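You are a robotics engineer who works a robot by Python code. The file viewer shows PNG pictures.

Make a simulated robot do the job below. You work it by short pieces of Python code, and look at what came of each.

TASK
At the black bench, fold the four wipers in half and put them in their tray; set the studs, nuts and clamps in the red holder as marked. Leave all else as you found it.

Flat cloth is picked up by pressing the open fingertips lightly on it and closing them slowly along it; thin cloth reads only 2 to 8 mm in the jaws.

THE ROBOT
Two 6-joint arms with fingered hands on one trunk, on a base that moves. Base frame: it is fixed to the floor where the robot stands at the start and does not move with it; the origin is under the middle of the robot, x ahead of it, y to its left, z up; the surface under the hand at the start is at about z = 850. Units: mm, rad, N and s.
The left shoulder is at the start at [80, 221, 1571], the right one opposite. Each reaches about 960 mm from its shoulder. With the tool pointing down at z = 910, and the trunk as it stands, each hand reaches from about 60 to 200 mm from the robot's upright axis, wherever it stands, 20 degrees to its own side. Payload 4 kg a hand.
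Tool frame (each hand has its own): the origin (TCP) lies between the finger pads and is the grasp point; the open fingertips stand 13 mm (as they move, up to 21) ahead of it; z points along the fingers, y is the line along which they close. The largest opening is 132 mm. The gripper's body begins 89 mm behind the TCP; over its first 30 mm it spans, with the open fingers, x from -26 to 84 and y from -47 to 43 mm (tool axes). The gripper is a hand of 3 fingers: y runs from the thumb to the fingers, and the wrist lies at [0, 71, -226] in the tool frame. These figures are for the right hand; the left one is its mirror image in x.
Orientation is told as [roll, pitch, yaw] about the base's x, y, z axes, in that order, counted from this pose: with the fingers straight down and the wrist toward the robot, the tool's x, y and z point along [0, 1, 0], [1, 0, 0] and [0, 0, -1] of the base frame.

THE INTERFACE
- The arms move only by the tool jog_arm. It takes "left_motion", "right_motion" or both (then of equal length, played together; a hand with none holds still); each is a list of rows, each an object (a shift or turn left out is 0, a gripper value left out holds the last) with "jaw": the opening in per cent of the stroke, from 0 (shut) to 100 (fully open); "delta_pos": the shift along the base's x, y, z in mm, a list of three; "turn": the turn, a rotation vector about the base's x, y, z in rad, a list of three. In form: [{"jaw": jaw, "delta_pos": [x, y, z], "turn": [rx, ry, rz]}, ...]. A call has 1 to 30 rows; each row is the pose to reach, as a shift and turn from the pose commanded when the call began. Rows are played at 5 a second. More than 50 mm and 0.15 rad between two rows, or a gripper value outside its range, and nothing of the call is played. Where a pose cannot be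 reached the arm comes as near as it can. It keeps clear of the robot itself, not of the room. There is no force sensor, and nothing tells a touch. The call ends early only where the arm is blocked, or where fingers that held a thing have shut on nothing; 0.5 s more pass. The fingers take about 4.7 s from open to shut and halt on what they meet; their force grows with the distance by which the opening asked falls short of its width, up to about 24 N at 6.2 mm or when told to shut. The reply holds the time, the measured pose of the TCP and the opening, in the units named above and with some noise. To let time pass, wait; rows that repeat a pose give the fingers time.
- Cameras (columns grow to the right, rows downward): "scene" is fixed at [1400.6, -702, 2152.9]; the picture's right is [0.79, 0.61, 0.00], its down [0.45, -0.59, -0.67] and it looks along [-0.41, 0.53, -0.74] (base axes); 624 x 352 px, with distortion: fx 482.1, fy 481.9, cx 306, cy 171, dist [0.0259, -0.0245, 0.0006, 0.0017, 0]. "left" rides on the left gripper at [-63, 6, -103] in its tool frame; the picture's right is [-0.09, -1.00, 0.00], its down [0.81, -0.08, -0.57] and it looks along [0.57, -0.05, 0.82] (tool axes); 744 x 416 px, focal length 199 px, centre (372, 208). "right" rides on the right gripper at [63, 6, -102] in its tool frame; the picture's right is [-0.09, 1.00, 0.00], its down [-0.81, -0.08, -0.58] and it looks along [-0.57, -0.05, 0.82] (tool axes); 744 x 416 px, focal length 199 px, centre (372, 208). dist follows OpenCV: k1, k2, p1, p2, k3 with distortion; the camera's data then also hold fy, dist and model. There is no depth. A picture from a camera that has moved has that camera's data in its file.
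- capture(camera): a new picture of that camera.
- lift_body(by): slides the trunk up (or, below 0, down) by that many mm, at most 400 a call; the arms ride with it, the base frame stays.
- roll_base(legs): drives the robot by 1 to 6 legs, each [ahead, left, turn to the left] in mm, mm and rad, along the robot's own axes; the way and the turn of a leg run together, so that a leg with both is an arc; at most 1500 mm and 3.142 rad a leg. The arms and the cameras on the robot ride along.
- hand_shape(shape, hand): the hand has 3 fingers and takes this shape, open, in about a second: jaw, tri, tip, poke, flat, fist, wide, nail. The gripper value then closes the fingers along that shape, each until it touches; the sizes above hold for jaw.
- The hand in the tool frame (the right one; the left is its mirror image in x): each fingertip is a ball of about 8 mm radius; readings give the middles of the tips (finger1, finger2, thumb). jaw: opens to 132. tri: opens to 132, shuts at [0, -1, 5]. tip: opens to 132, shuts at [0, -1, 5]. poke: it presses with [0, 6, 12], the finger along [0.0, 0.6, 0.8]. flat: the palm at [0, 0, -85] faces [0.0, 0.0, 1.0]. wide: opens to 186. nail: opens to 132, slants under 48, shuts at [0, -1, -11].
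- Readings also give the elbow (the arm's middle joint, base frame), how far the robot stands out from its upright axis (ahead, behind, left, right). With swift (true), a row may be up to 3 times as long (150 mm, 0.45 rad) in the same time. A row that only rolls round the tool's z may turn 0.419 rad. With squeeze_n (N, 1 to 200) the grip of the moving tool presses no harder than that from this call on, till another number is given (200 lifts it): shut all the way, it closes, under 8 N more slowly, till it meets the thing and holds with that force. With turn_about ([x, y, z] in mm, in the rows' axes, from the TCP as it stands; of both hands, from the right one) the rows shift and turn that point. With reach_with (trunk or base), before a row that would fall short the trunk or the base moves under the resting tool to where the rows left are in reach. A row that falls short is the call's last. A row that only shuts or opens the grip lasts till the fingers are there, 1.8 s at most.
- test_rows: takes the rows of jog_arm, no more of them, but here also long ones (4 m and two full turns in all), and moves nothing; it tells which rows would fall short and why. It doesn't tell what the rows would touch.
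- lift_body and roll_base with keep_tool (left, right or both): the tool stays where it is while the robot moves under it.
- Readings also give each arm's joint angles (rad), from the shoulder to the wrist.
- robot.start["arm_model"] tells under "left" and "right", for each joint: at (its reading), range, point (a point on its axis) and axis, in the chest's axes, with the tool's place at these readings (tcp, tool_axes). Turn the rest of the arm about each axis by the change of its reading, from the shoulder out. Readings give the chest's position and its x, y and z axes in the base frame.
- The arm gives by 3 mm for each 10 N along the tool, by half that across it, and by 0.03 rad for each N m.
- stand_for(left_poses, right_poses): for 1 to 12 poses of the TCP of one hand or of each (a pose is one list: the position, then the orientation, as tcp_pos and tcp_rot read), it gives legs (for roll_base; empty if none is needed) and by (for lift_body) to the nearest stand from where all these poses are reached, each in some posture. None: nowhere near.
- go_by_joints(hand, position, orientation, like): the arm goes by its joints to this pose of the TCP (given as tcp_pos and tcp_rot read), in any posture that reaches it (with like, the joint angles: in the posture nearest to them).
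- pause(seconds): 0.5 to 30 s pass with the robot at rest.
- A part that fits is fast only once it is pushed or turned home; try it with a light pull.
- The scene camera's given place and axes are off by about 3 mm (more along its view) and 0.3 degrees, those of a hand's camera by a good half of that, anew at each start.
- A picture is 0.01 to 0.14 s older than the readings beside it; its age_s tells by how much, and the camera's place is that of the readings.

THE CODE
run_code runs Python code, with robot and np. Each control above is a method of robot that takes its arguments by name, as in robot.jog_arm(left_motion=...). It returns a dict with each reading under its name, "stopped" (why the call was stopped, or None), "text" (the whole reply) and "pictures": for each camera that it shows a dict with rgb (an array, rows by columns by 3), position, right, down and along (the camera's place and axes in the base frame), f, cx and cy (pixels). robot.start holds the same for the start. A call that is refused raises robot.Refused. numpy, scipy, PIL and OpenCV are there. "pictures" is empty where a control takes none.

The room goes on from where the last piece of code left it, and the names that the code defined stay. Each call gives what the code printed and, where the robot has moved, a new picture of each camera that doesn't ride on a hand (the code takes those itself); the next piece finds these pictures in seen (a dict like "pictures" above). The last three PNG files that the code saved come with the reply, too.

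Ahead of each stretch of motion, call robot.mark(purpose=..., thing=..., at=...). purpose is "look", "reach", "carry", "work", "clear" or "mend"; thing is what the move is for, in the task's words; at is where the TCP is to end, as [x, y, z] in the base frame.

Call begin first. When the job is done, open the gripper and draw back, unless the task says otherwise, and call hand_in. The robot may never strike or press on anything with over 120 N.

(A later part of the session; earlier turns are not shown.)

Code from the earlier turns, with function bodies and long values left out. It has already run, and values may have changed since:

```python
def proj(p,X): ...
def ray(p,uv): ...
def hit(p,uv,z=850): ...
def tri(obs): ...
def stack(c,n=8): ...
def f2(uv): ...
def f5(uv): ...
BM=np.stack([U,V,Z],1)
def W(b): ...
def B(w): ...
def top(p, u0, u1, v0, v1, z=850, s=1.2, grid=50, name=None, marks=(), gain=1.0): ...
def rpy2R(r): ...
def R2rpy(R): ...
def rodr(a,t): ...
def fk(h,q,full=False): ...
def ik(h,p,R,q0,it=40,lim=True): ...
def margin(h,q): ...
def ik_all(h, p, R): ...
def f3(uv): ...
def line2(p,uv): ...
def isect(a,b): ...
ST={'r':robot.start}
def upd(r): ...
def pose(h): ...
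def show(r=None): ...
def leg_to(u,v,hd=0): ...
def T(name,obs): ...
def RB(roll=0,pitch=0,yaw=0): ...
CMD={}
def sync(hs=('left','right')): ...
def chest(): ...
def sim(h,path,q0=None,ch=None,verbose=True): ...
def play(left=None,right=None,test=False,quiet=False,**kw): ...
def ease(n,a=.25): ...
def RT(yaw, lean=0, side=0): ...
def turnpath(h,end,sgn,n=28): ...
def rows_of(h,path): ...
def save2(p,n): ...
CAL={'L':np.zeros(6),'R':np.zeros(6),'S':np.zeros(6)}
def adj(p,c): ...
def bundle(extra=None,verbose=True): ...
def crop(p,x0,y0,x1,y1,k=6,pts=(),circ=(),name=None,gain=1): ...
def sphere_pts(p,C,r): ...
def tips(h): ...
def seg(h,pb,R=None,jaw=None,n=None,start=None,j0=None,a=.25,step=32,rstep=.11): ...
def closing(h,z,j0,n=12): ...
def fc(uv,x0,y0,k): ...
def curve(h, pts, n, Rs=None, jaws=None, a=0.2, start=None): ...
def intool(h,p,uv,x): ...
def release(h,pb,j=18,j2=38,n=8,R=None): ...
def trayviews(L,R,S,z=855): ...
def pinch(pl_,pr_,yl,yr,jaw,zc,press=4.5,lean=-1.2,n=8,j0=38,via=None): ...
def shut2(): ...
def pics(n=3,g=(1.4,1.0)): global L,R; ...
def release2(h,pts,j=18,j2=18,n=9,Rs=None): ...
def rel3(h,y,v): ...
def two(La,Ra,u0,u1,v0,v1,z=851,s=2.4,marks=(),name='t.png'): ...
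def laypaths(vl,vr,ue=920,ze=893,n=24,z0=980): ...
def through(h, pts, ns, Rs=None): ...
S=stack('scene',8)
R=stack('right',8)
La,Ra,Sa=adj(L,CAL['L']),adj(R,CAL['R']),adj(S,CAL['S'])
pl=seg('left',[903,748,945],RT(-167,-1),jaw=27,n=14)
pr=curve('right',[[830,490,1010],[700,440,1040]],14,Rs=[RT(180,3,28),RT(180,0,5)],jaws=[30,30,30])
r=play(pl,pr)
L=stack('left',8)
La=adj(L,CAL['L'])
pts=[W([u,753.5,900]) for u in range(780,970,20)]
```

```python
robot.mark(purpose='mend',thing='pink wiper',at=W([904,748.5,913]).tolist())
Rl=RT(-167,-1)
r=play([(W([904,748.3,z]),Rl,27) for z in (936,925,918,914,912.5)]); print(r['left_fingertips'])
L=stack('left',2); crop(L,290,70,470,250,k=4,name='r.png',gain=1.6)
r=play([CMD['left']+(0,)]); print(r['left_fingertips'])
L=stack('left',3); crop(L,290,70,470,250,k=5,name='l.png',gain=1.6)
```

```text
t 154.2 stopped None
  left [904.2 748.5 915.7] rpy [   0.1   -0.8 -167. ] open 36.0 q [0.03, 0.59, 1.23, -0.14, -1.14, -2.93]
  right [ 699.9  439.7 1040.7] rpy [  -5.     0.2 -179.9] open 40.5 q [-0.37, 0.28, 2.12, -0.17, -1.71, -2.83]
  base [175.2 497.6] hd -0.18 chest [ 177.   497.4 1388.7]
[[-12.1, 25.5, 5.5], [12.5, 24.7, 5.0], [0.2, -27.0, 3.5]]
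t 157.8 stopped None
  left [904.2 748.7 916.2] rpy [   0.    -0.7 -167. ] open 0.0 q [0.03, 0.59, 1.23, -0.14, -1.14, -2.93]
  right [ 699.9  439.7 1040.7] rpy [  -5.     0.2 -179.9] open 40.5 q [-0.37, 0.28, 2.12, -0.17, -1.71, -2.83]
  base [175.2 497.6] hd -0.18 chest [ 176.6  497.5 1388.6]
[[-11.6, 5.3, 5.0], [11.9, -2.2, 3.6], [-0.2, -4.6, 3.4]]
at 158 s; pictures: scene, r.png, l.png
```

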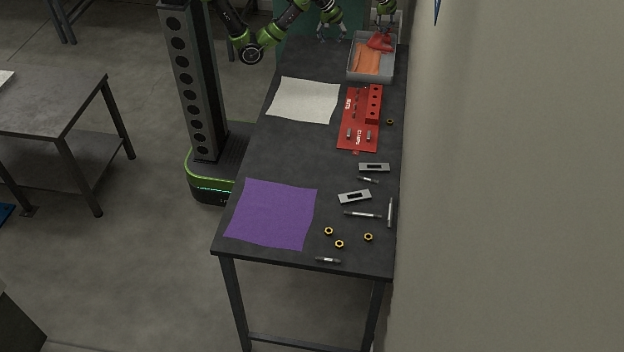

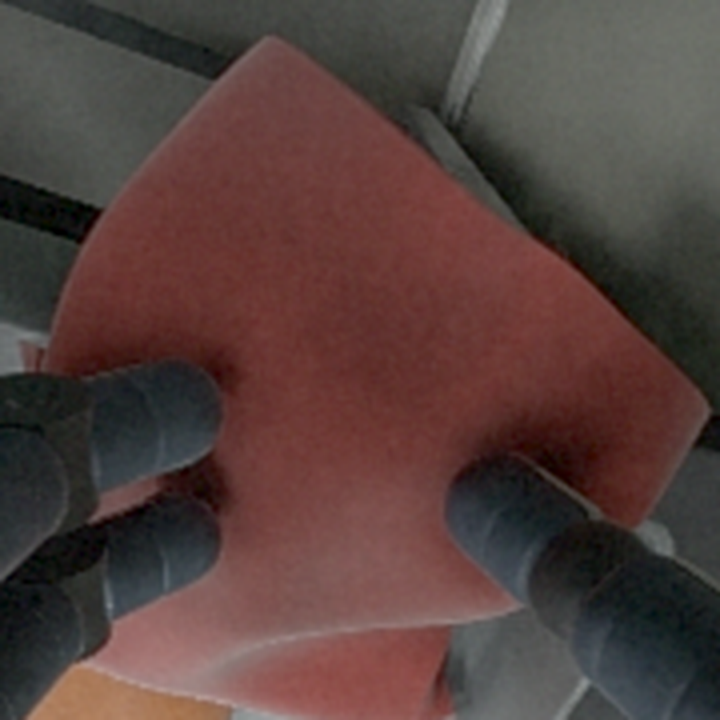

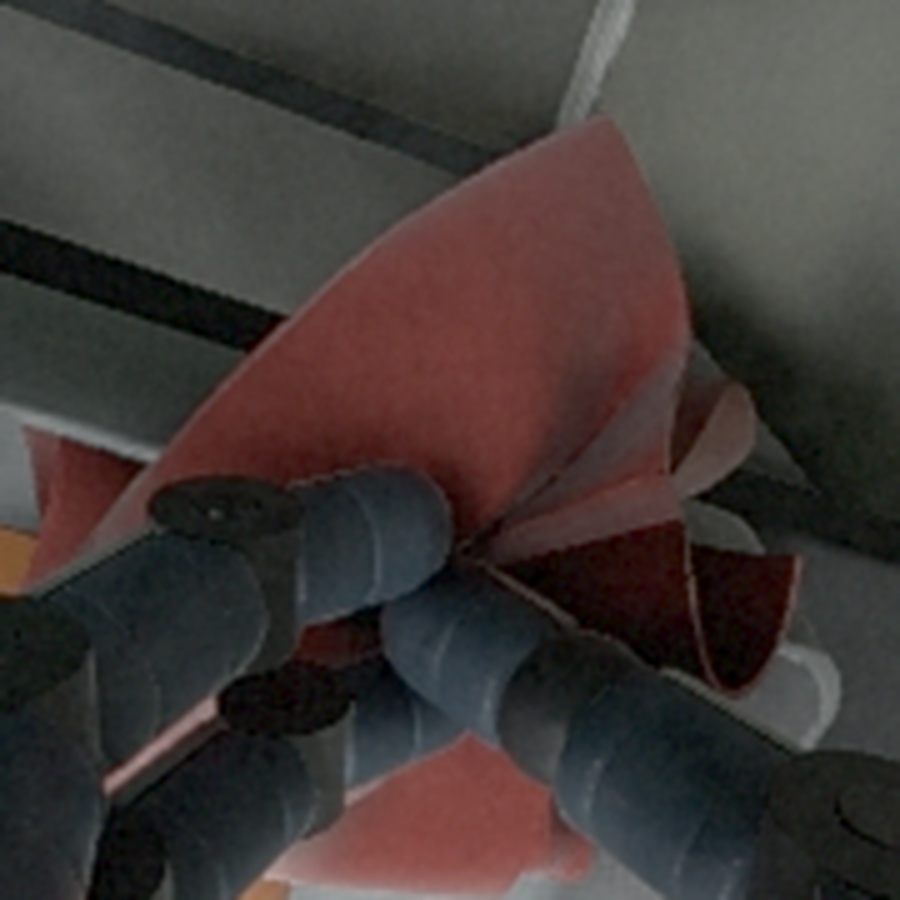

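```python
robot.mark(purpose='mend',thing='pink wiper',at=W([870,690,1175]).tolist())
pl=curve('left',[[902,738,950],[893,710,1030],[870,690,1175]],14,Rs=[RT(-167,-1),RT(-167,0),RT(-167,6)])
sim('left',pl)
r=play(pl); print(r['left_fingertips'])
pics(2); S=stack('scene',4); crop(S,310,0,430,100,k=9,name='s.png',gain=1.3)
```

```text
left err 0.0000 maxstep 0.06 margins [1.79, 1.4, 0.85, 2.66, 0.31, 0.07] end [-0.08, 0.77, 1.71, -0.2, -1.7, -2.93] min|j6| 1.14
t 161.1 stopped None
  left [ 869.7  690.4 1175.7] rpy [   1.6    5.7 -166.9] open 0.0 q [-0.08, 0.76, 1.74, -0.2, -1.72, -2.93]
  right [ 700.1  439.6 1040.5] rpy [  -5.     0.2 -179.9] open 40.5 q [-0.37, 0.28, 2.12, -0.17, -1.71, -2.83]
  base [175.2 497.6] hd -0.18 chest [ 177.4  497.3 1388.6]
[[-12.2, 3.8, 5.9], [11.9, -2.2, 3.6], [0.4, -2.4, 2.2]]
at 165 s; pictures: scene, l.png, r.png, s.png
```

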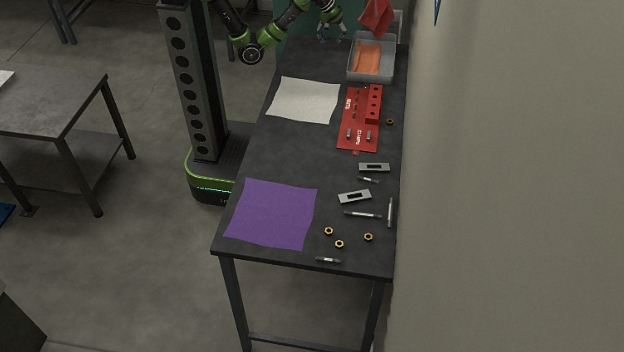

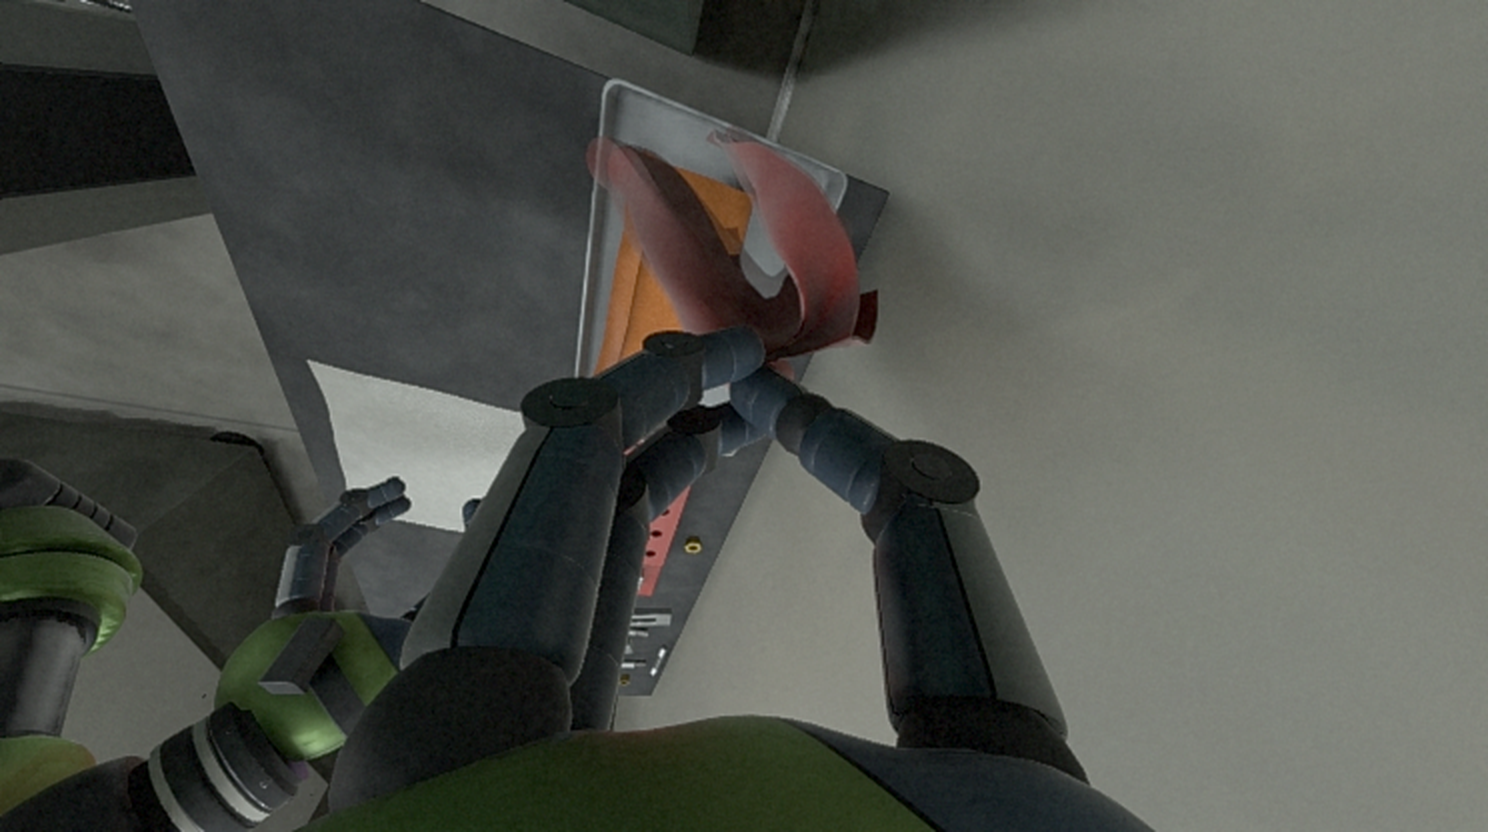

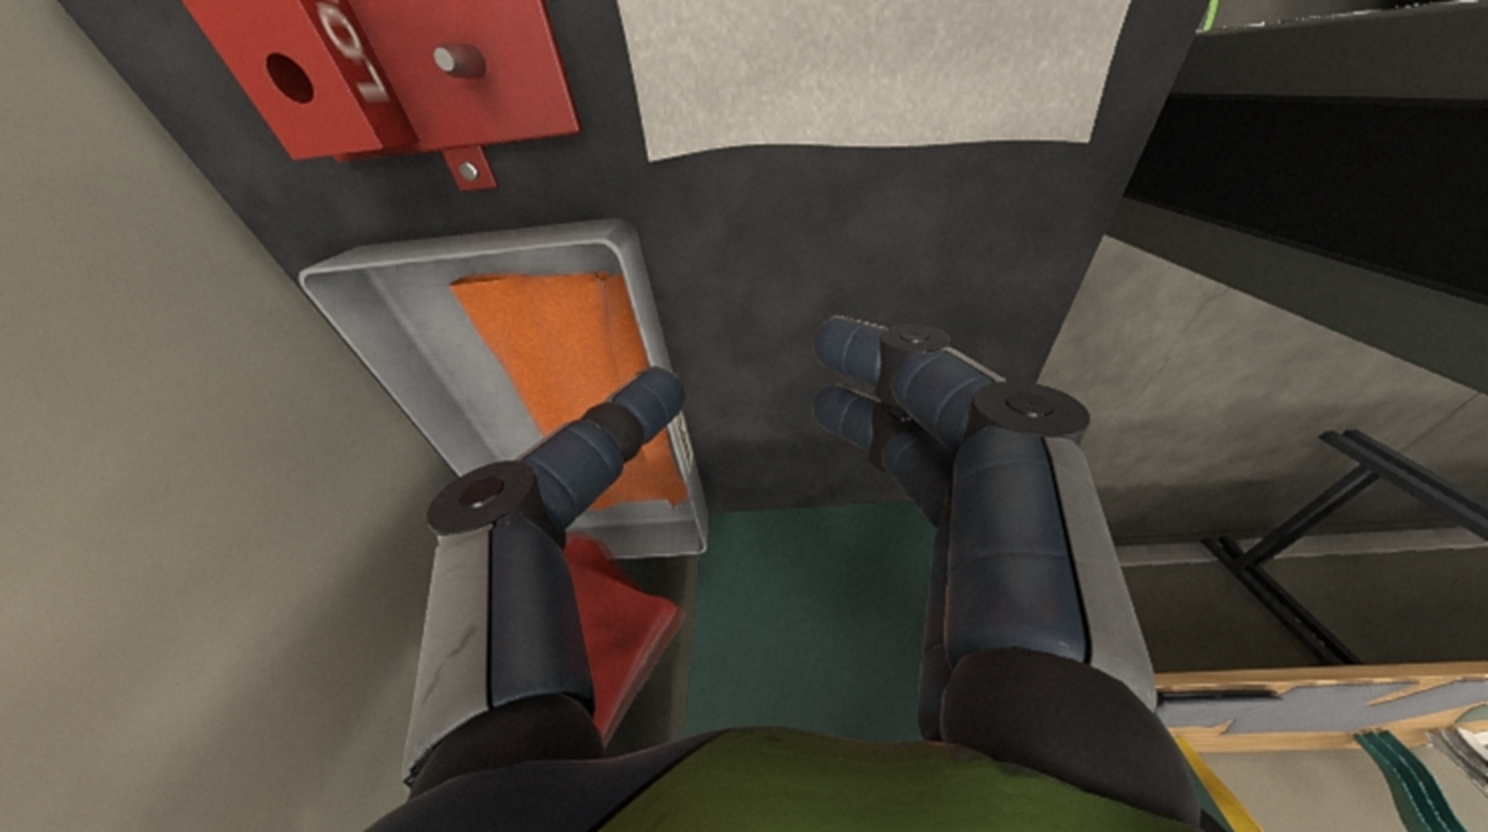

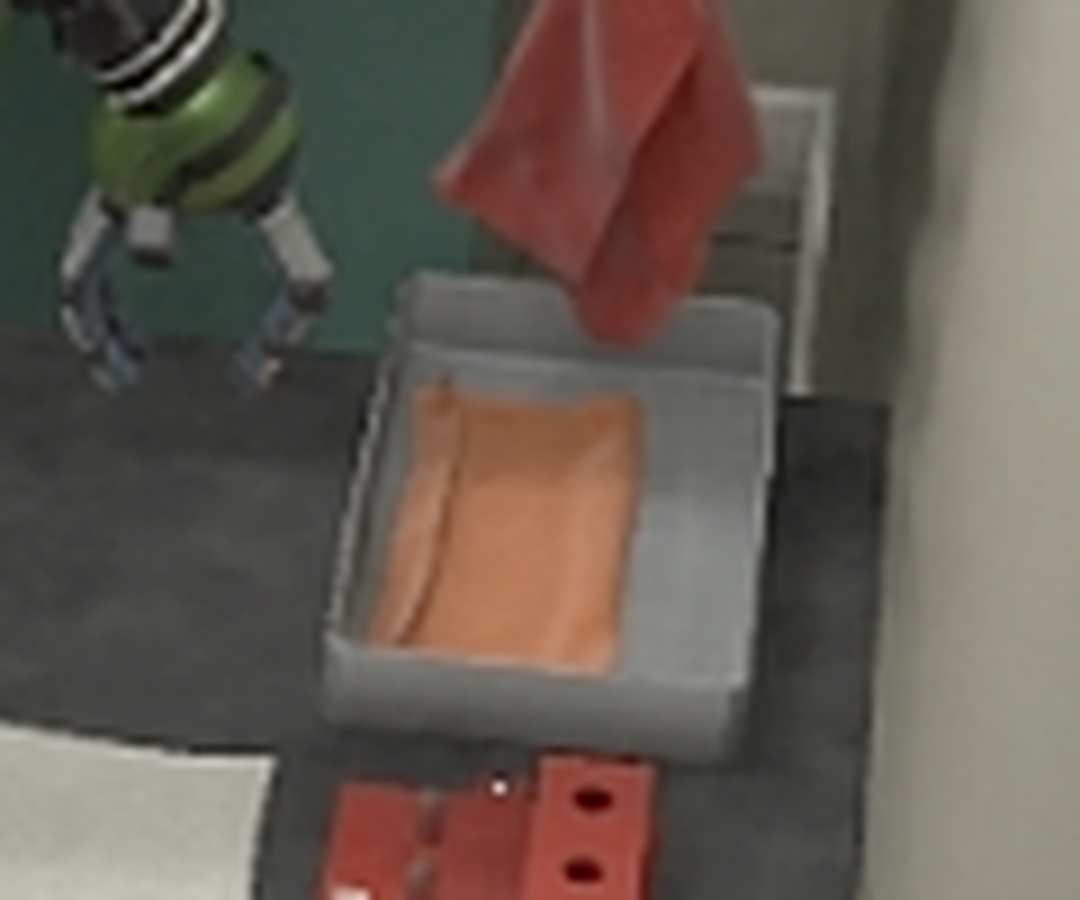

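```python
crop(L,280,50,450,200,k=7,name='l.png',gain=1.6)
pl=curve('left',[[730,580,1165],[625,500,1105],[615,555,1000],[612,640,925],[612,705,885]],26,Rs=[RT(-167,6),RT(-167,6),RT(-167,2),RT(-167,0),RT(-167,0)])
pr=seg('right',[620,240,1040],RT(180,0,15),n=12); pr+=[pr[-1]]*14
sim('left',pl);sim('right',pr)
```

```text
left err 0.0000 maxstep 0.08 margins [1.18, 0.95, 0.29, 2.21, 0.02, 0.07] end [-0.09, -0.2, 2.17, -0.21, -1.3, -2.83] min|j6| 1.30
right err 0.1281 maxstep 0.08 margins [1.51, 1.23, 0.19, 2.46, 0.21, 0.0] end [0.3, 0.08, 2.38, 0.4, -1.79, -3.0] min|j6| 1.71
at 165 s; pictures: l.png
```

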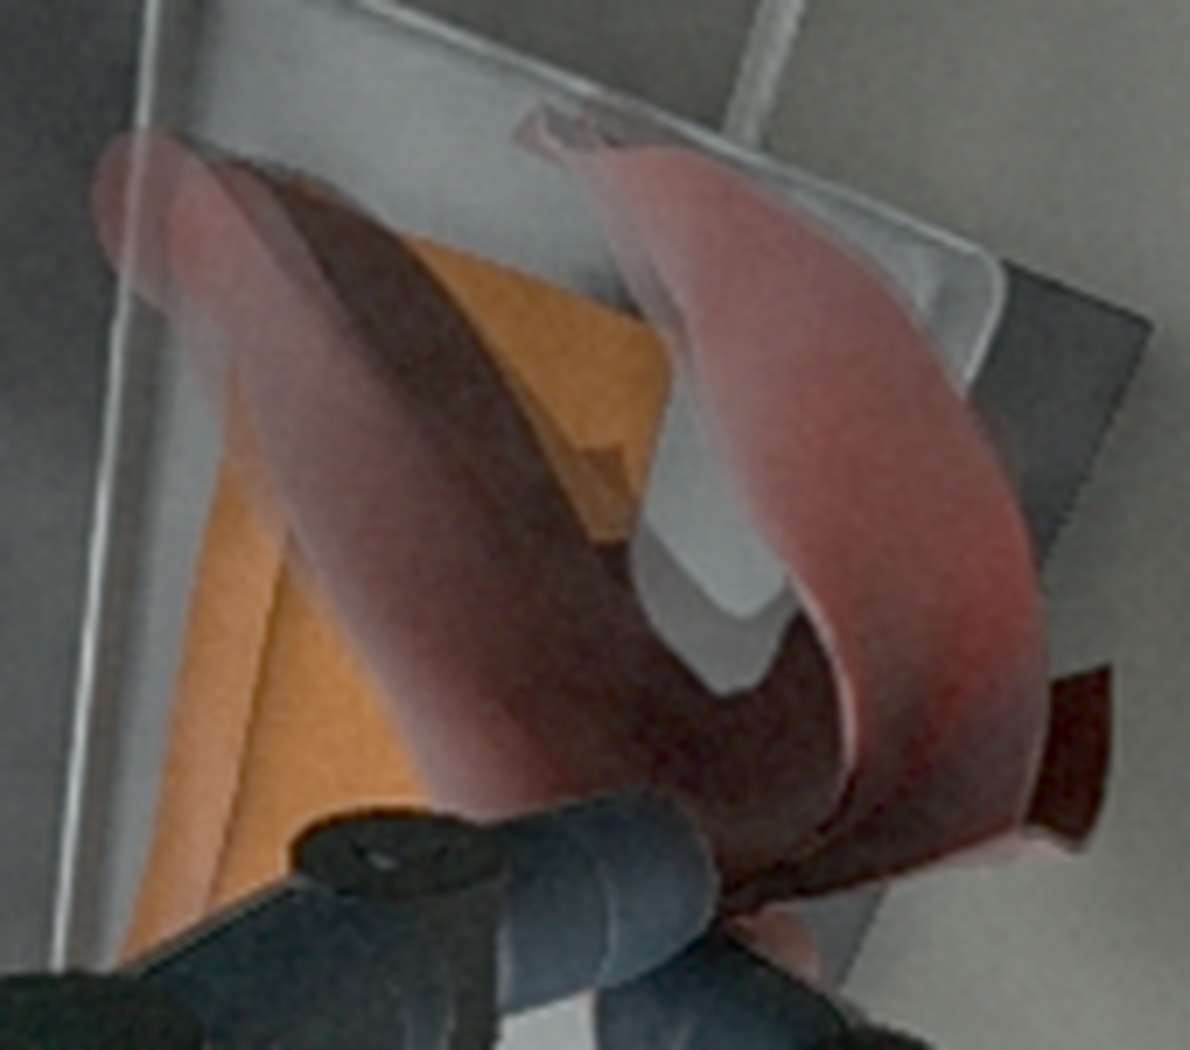

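```python
robot.mark(purpose='mend',thing='pink wiper',at=W([640,510,1130]).tolist())
pl=curve('left',[[750,590,1170],[640,510,1135]],14,Rs=[RT(-167,9),RT(-167,11)])
pr=seg('right',[640,230,1030],RT(172,0,22),n=12); pr+=[pr[-1]]*2
sim('left',pl);sim('right',pr)
r=play(pl,pr); print(r['left_fingertips'])
pics(1); S=stack('scene',2); crop(S,260,0,400,110,k=8,name='s.png',gain=1.3)
```

```text
left err 0.0000 maxstep 0.07 margins [1.19, 1.41, 0.25, 2.18, 0.08, 0.07] end [-0.67, 0.37, 2.32, -0.68, -1.93, -2.72] min|j6| 1.71
right err 0.0009 maxstep 0.08 margins [1.51, 1.26, 0.27, 2.43, 0.25, 0.0] end [0.36, 0.11, 2.28, 0.44, -1.75, -3.0] min|j6| 1.71
t 169.5 stopped None
  left [ 639.6  510.6 1135.9] rpy [   2.4   10.7 -166.7] open 0.0 q [-0.68, 0.37, 2.33, -0.69, -1.94, -2.73]
  right [ 640.6  230.3 1030.5] rpy [-21.7  -3.1 172.7] open 40.5 q [0.36, 0.11, 2.29, 0.44, -1.76, -3.0]
  base [175.2 497.6] hd -0.18 chest [ 176.   495.9 1388.6]
[[-12.2, 3.8, 5.9], [11.9, -2.2, 3.6], [0.4, -2.4, 2.2]]
at 171 s; pictures: scene, l.png, r.png, s.png
```

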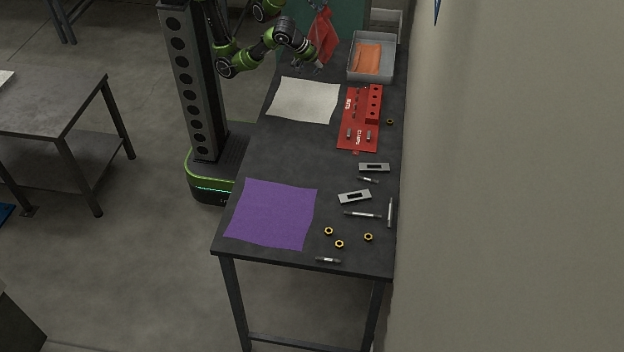

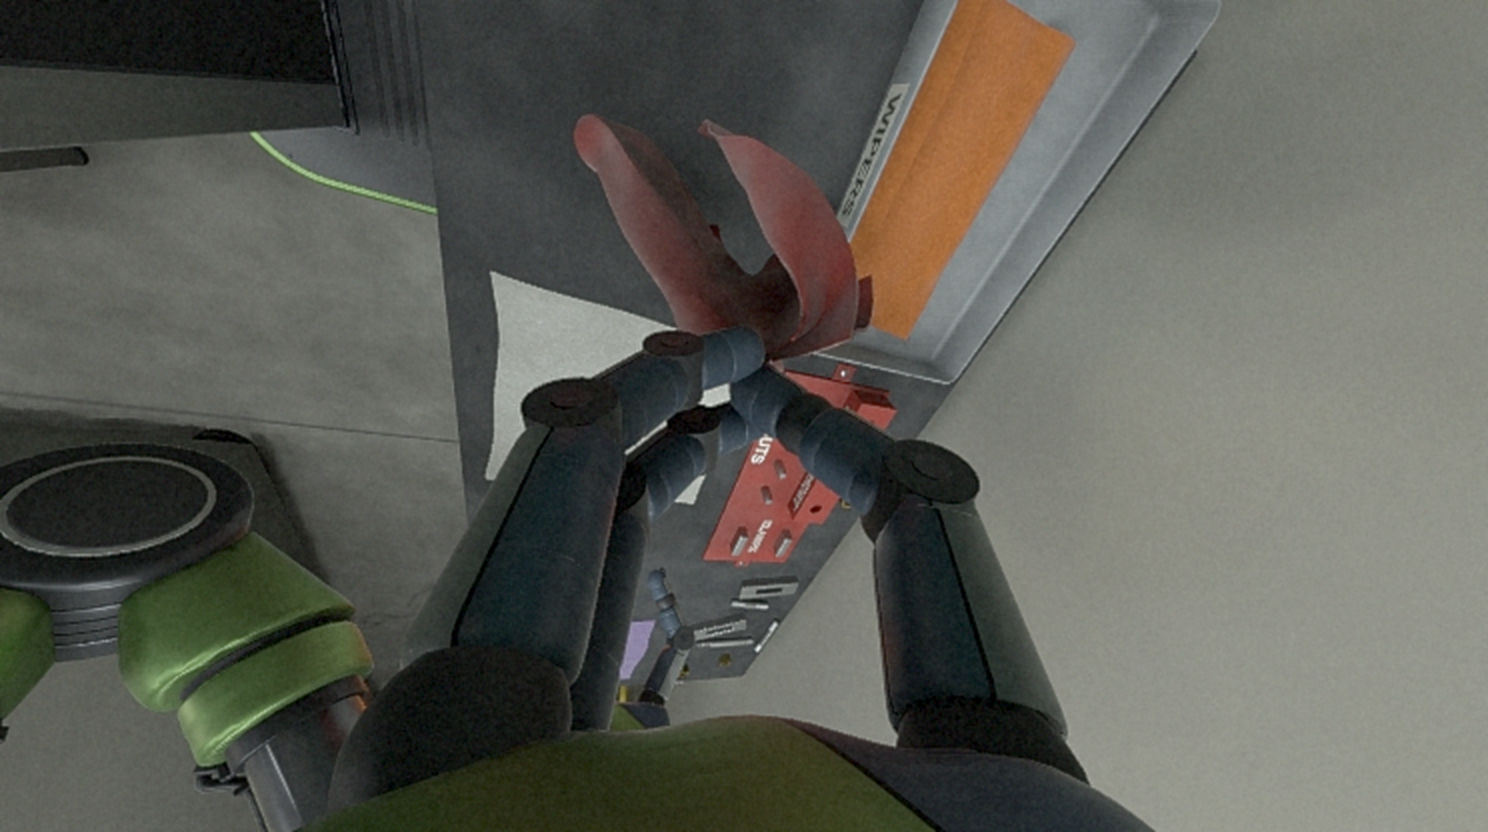

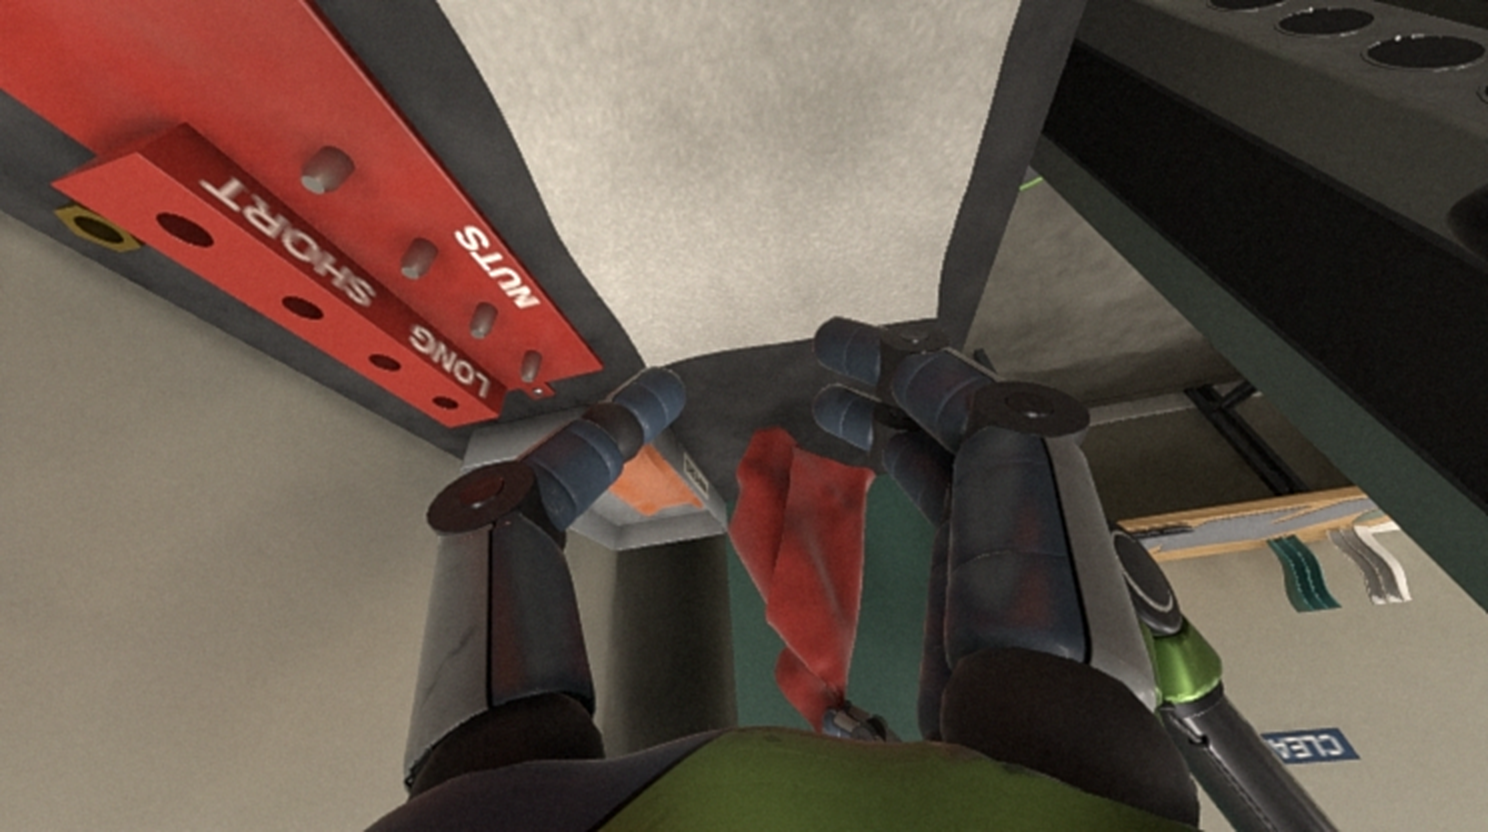

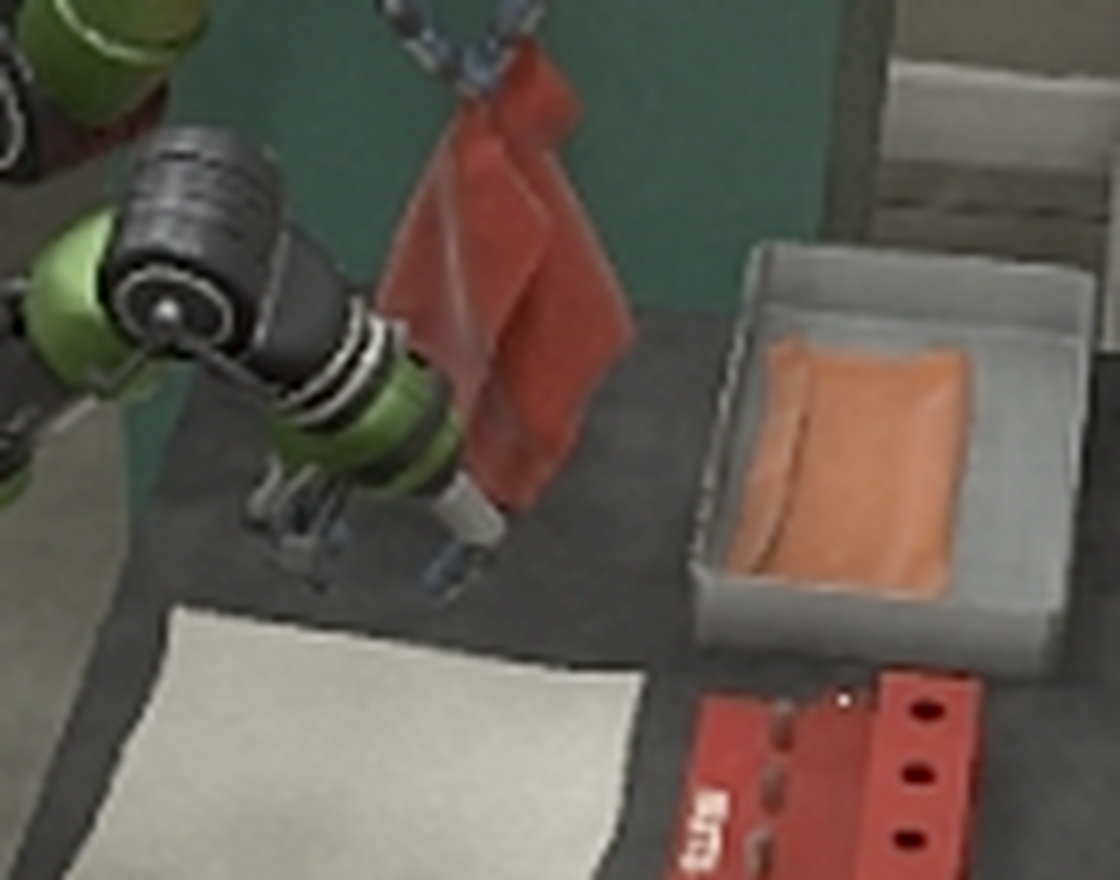

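```python
L=stack('left',2);R=stack('right',3);La,Ra,Sa=adj(L,CAL['L']),adj(R,CAL['R']),adj(S,CAL['S'])
crop(R,345,205,455,375,k=7,name='r.png',gain=1.4)
crop(L,280,50,450,200,k=7,name='l.png',gain=1.8)
print(ST['r']['time'])
```

```text
169.5
at 171 s; pictures: r.png, l.png
```

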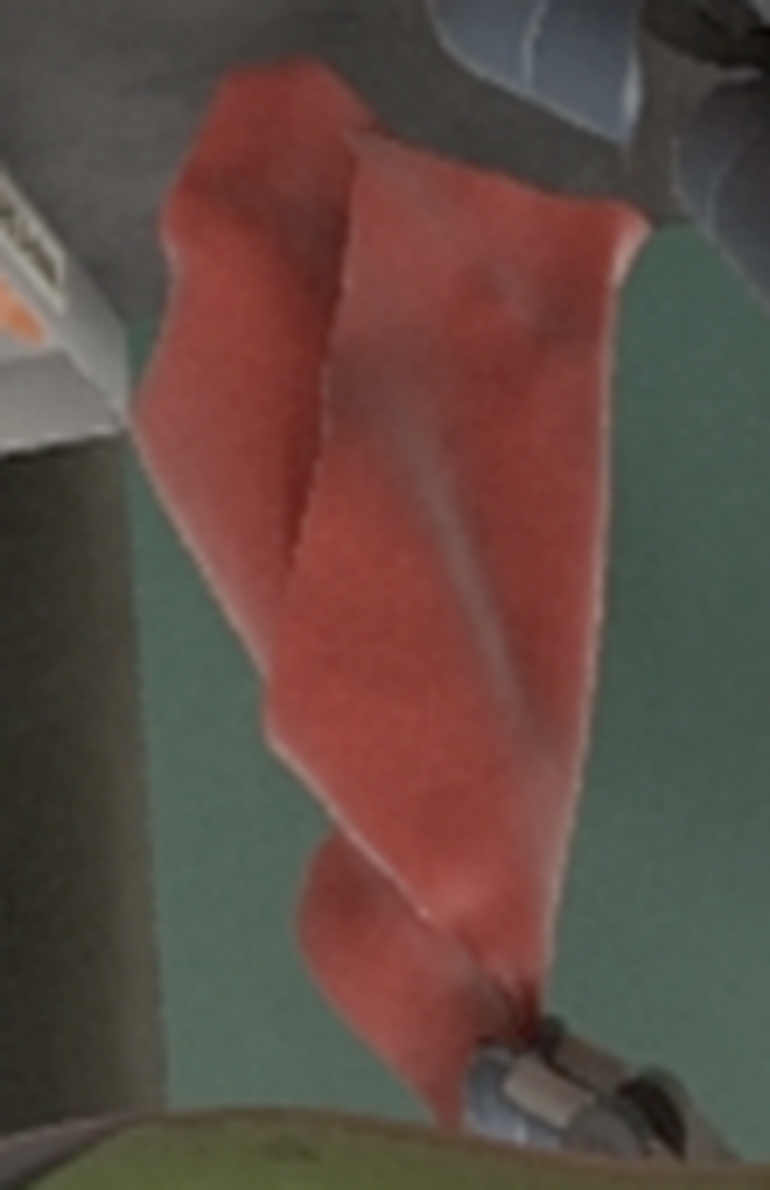

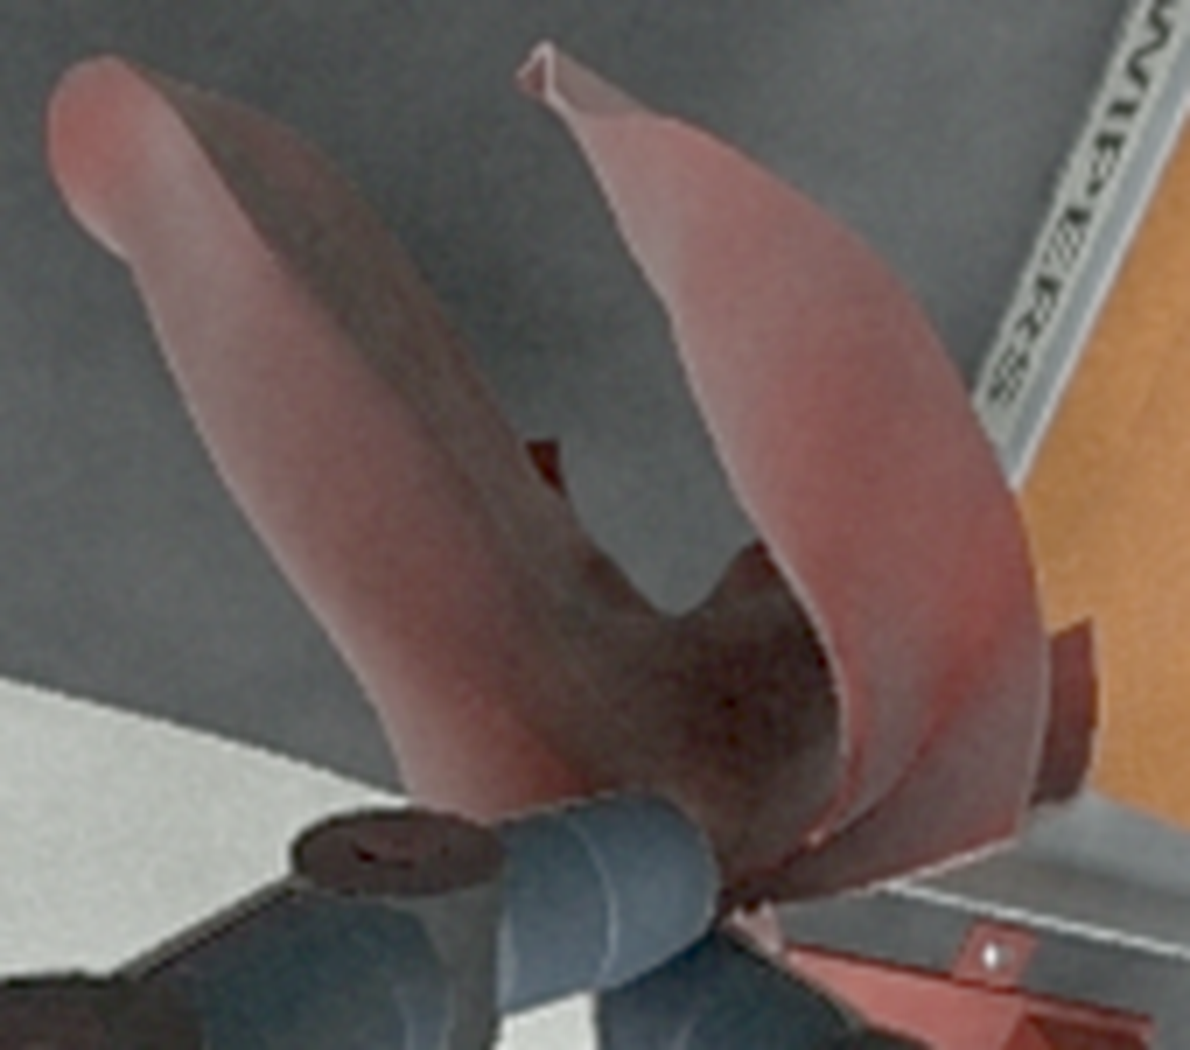

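```python
robot.mark(purpose='mend',thing='pink wiper',at=W([625,700,882]).tolist())
pl=curve('left',[[632,505,1090],[628,545,1005],[625,625,928],[625,700,882]],18,Rs=[RT(-167,8),RT(-167,3),RT(-167,0),RT(-167,0)])
sim('left',pl)
r=play(pl); print(r['left_fingertips'])
pics(2); S=stack('scene',3); crop(S,260,0,400,110,k=8,name='s.png',gain=1.3)
```

```text
left err 0.0000 maxstep 0.06 margins [1.19, 0.98, 0.25, 2.19, 0.09, 0.18] end [-0.1, -0.17, 2.13, -0.22, -1.3, -2.82] min|j6| 1.30
t 174.7 stopped None
  left [624.4 700.7 882.8] rpy [   0.3    0.1 -167.1] open 0.0 q [-0.1, -0.18, 2.14, -0.22, -1.29, -2.82]
  right [ 640.8  230.9 1030.7] rpy [-21.7  -3.1 172.7] open 40.5 q [0.36, 0.11, 2.28, 0.44, -1.76, -3.0]
  base [175.2 497.6] hd -0.18 chest [ 175.5  496.6 1388.6]
[[-12.2, 3.8, 5.9], [11.9, -2.2, 3.6], [0.4, -2.4, 2.2]]
at 175 s; pictures: scene, l.png, r.png, s.png
```

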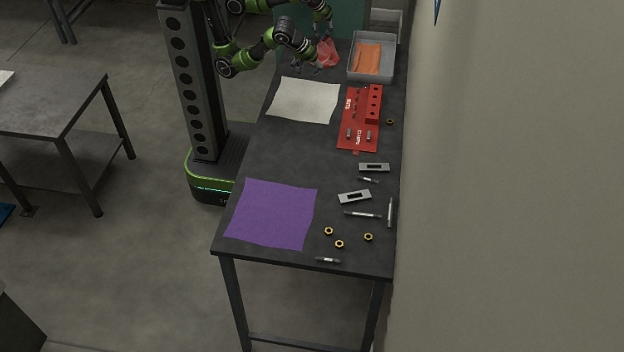

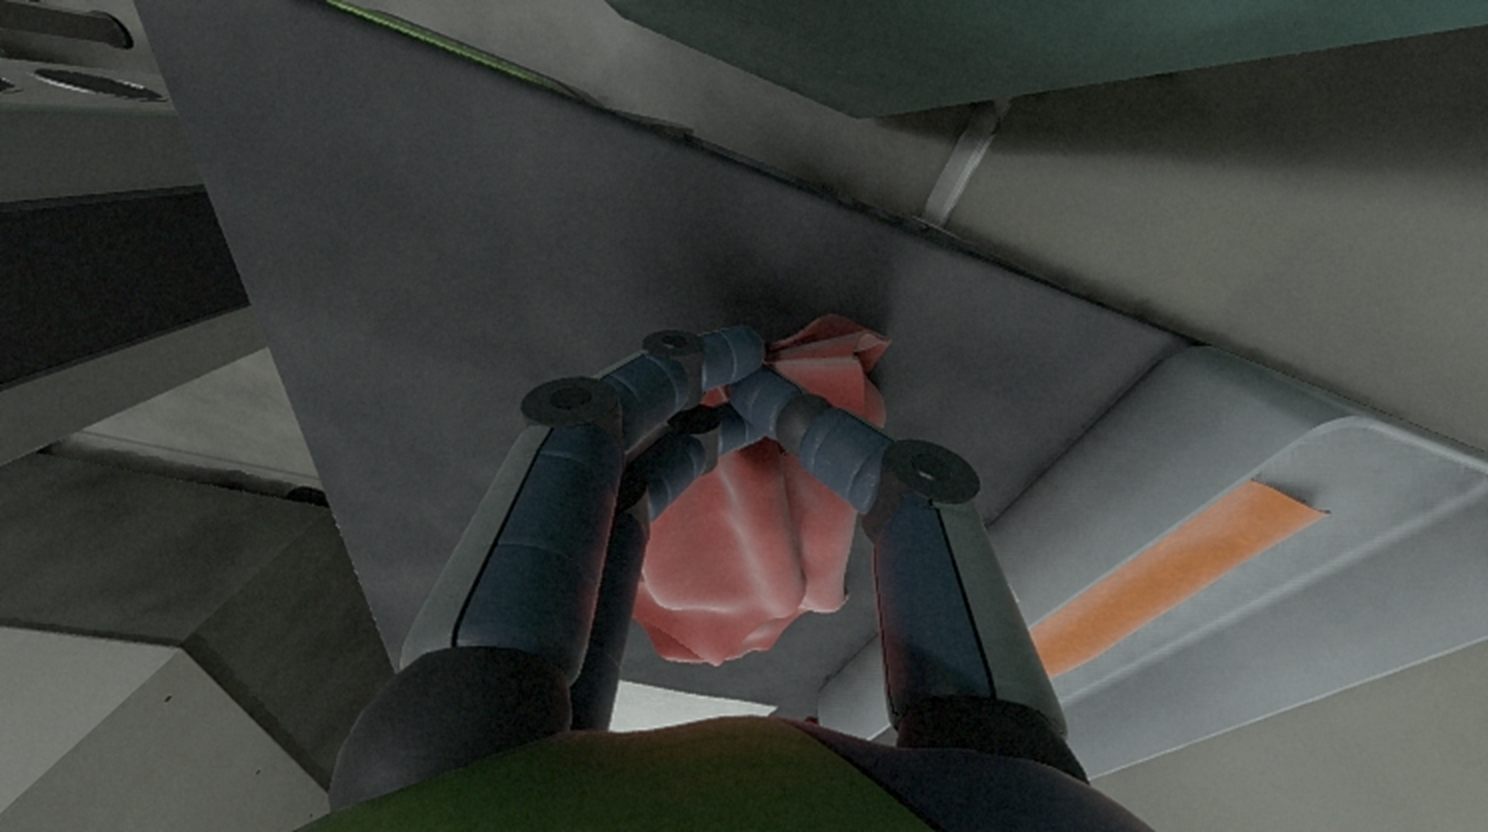

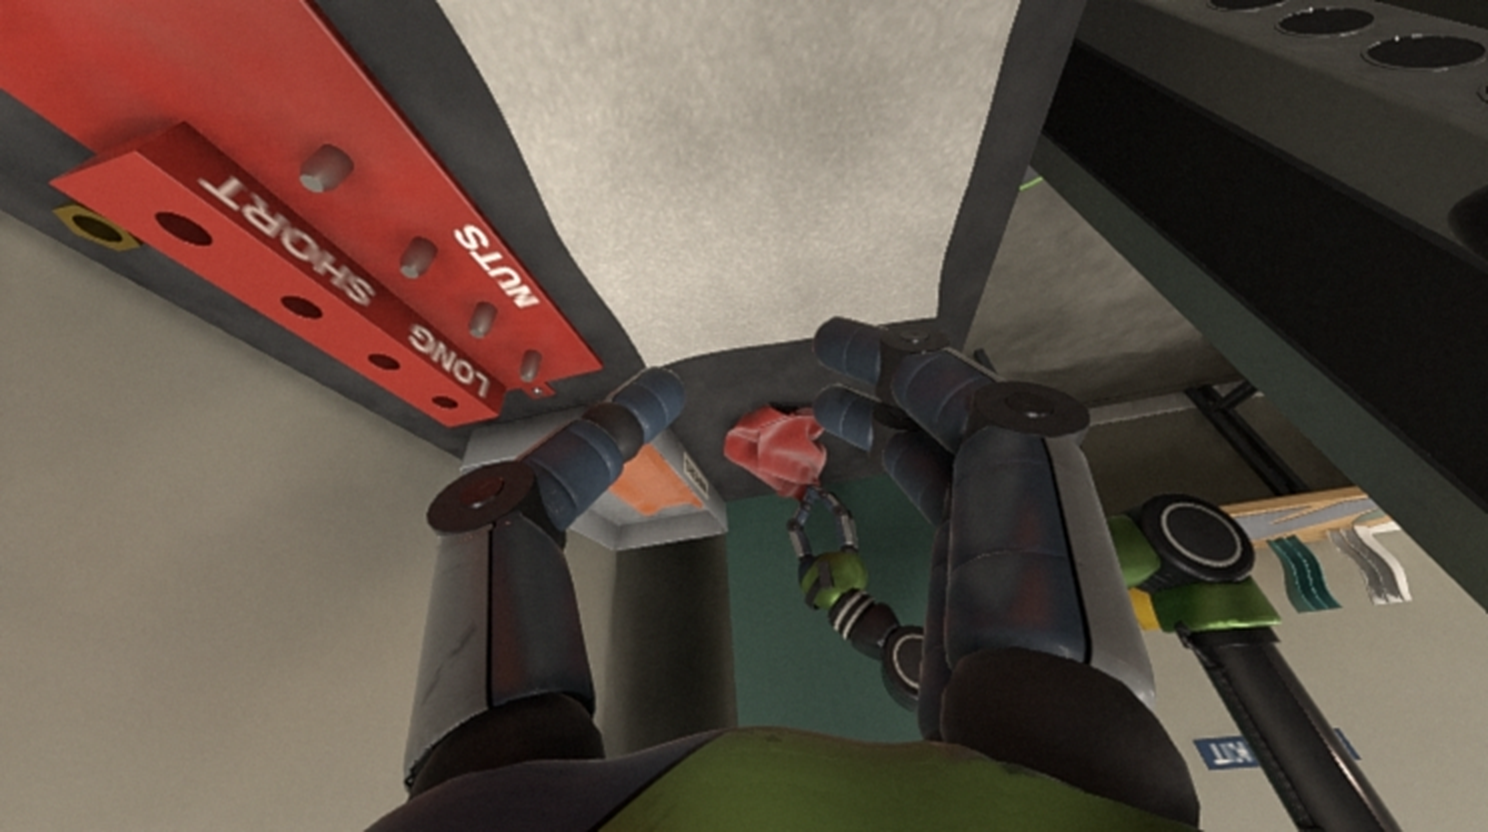

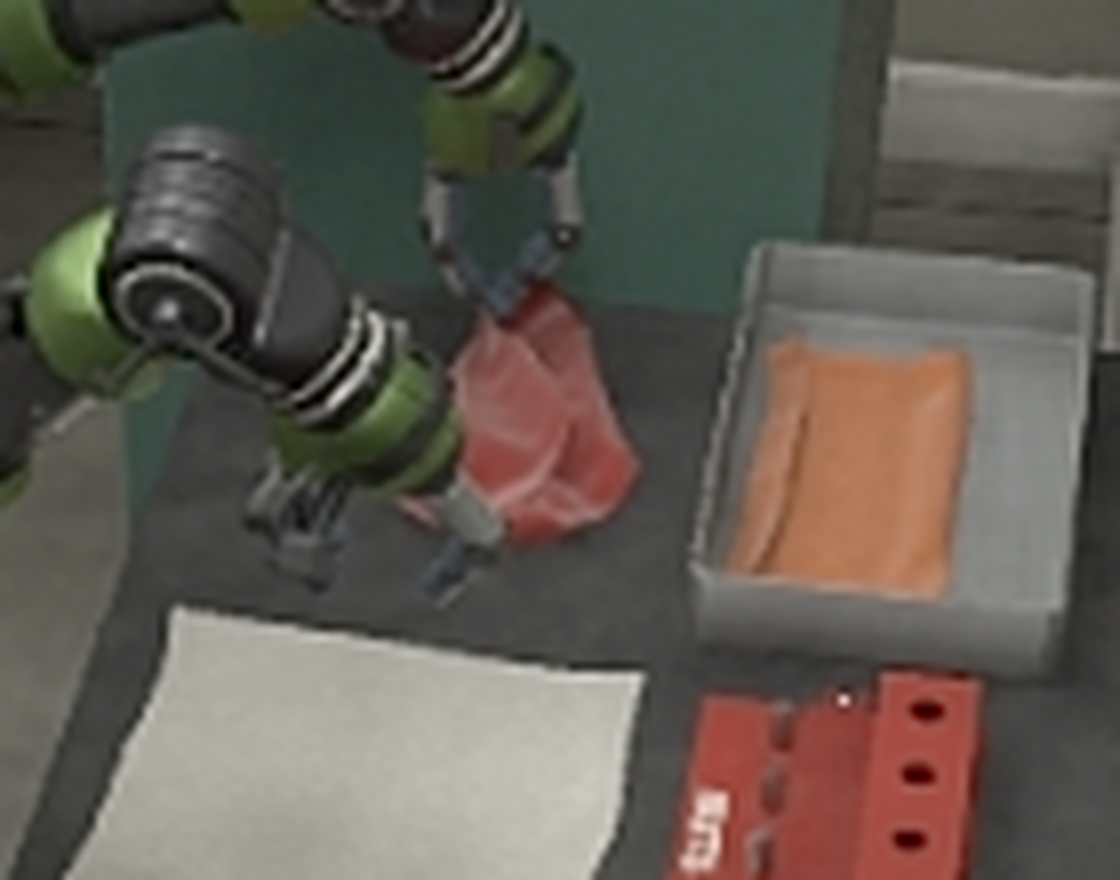

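```python
robot.mark(purpose='mend',thing='pink wiper',at=W([630,680,1050]).tolist())
pl=[(CMD['left'][0],CMD['left'][1],22)]+curve('left',[[625,702,930],[630,680,1050]],11,Rs=[RT(-167,0,-2),RT(-170,2,-12)],jaws=[24,26,26])
pr=seg('right',[630,510,1050],RT(180,2,12),jaw=26,j0=30,n=12)
sim('left',pl);sim('right',pr)
r=play(pl,pr)
pics(5); S=stack('scene',4);La,Ra,Sa=adj(L,CAL['L']),adj(R,CAL['R']),adj(S,CAL['S'])
top(La,470,770,420,770,z=860,s=3,name='l.png',gain=1.5);top(Ra,470,770,420,770,z=860,s=3,name='r.png',gain=1.2)
```

```text
left err 0.0000 maxstep 0.05 margins [1.77, 0.99, 0.14, 2.64, 0.22, 0.11] end [-0.0, 0.08, 2.42, 0.05, -1.78, -2.86] min|j6| 1.30
right err 0.0000 maxstep 0.10 margins [1.31, 1.22, 0.19, 2.45, 0.26, 0.01] end [-0.56, 0.19, 2.26, -0.23, -1.72, -2.63] min|j6| 1.71
t 178.6 stopped None
  left [ 630.   680.2 1050.1] rpy [  12.4   -0.1 -169.8] open 35.0 q [-0.0, 0.07, 2.44, 0.04, -1.79, -2.85]
  right [ 630.6  509.3 1050. ] rpy [-12.    1.8 179.8] open 35.0 q [-0.56, 0.19, 2.27, -0.22, -1.73, -2.63]
  base [175.2 497.6] hd -0.18 chest [ 175.8  497.5 1388.6]
at 179 s; pictures: scene, l.png, r.png
```

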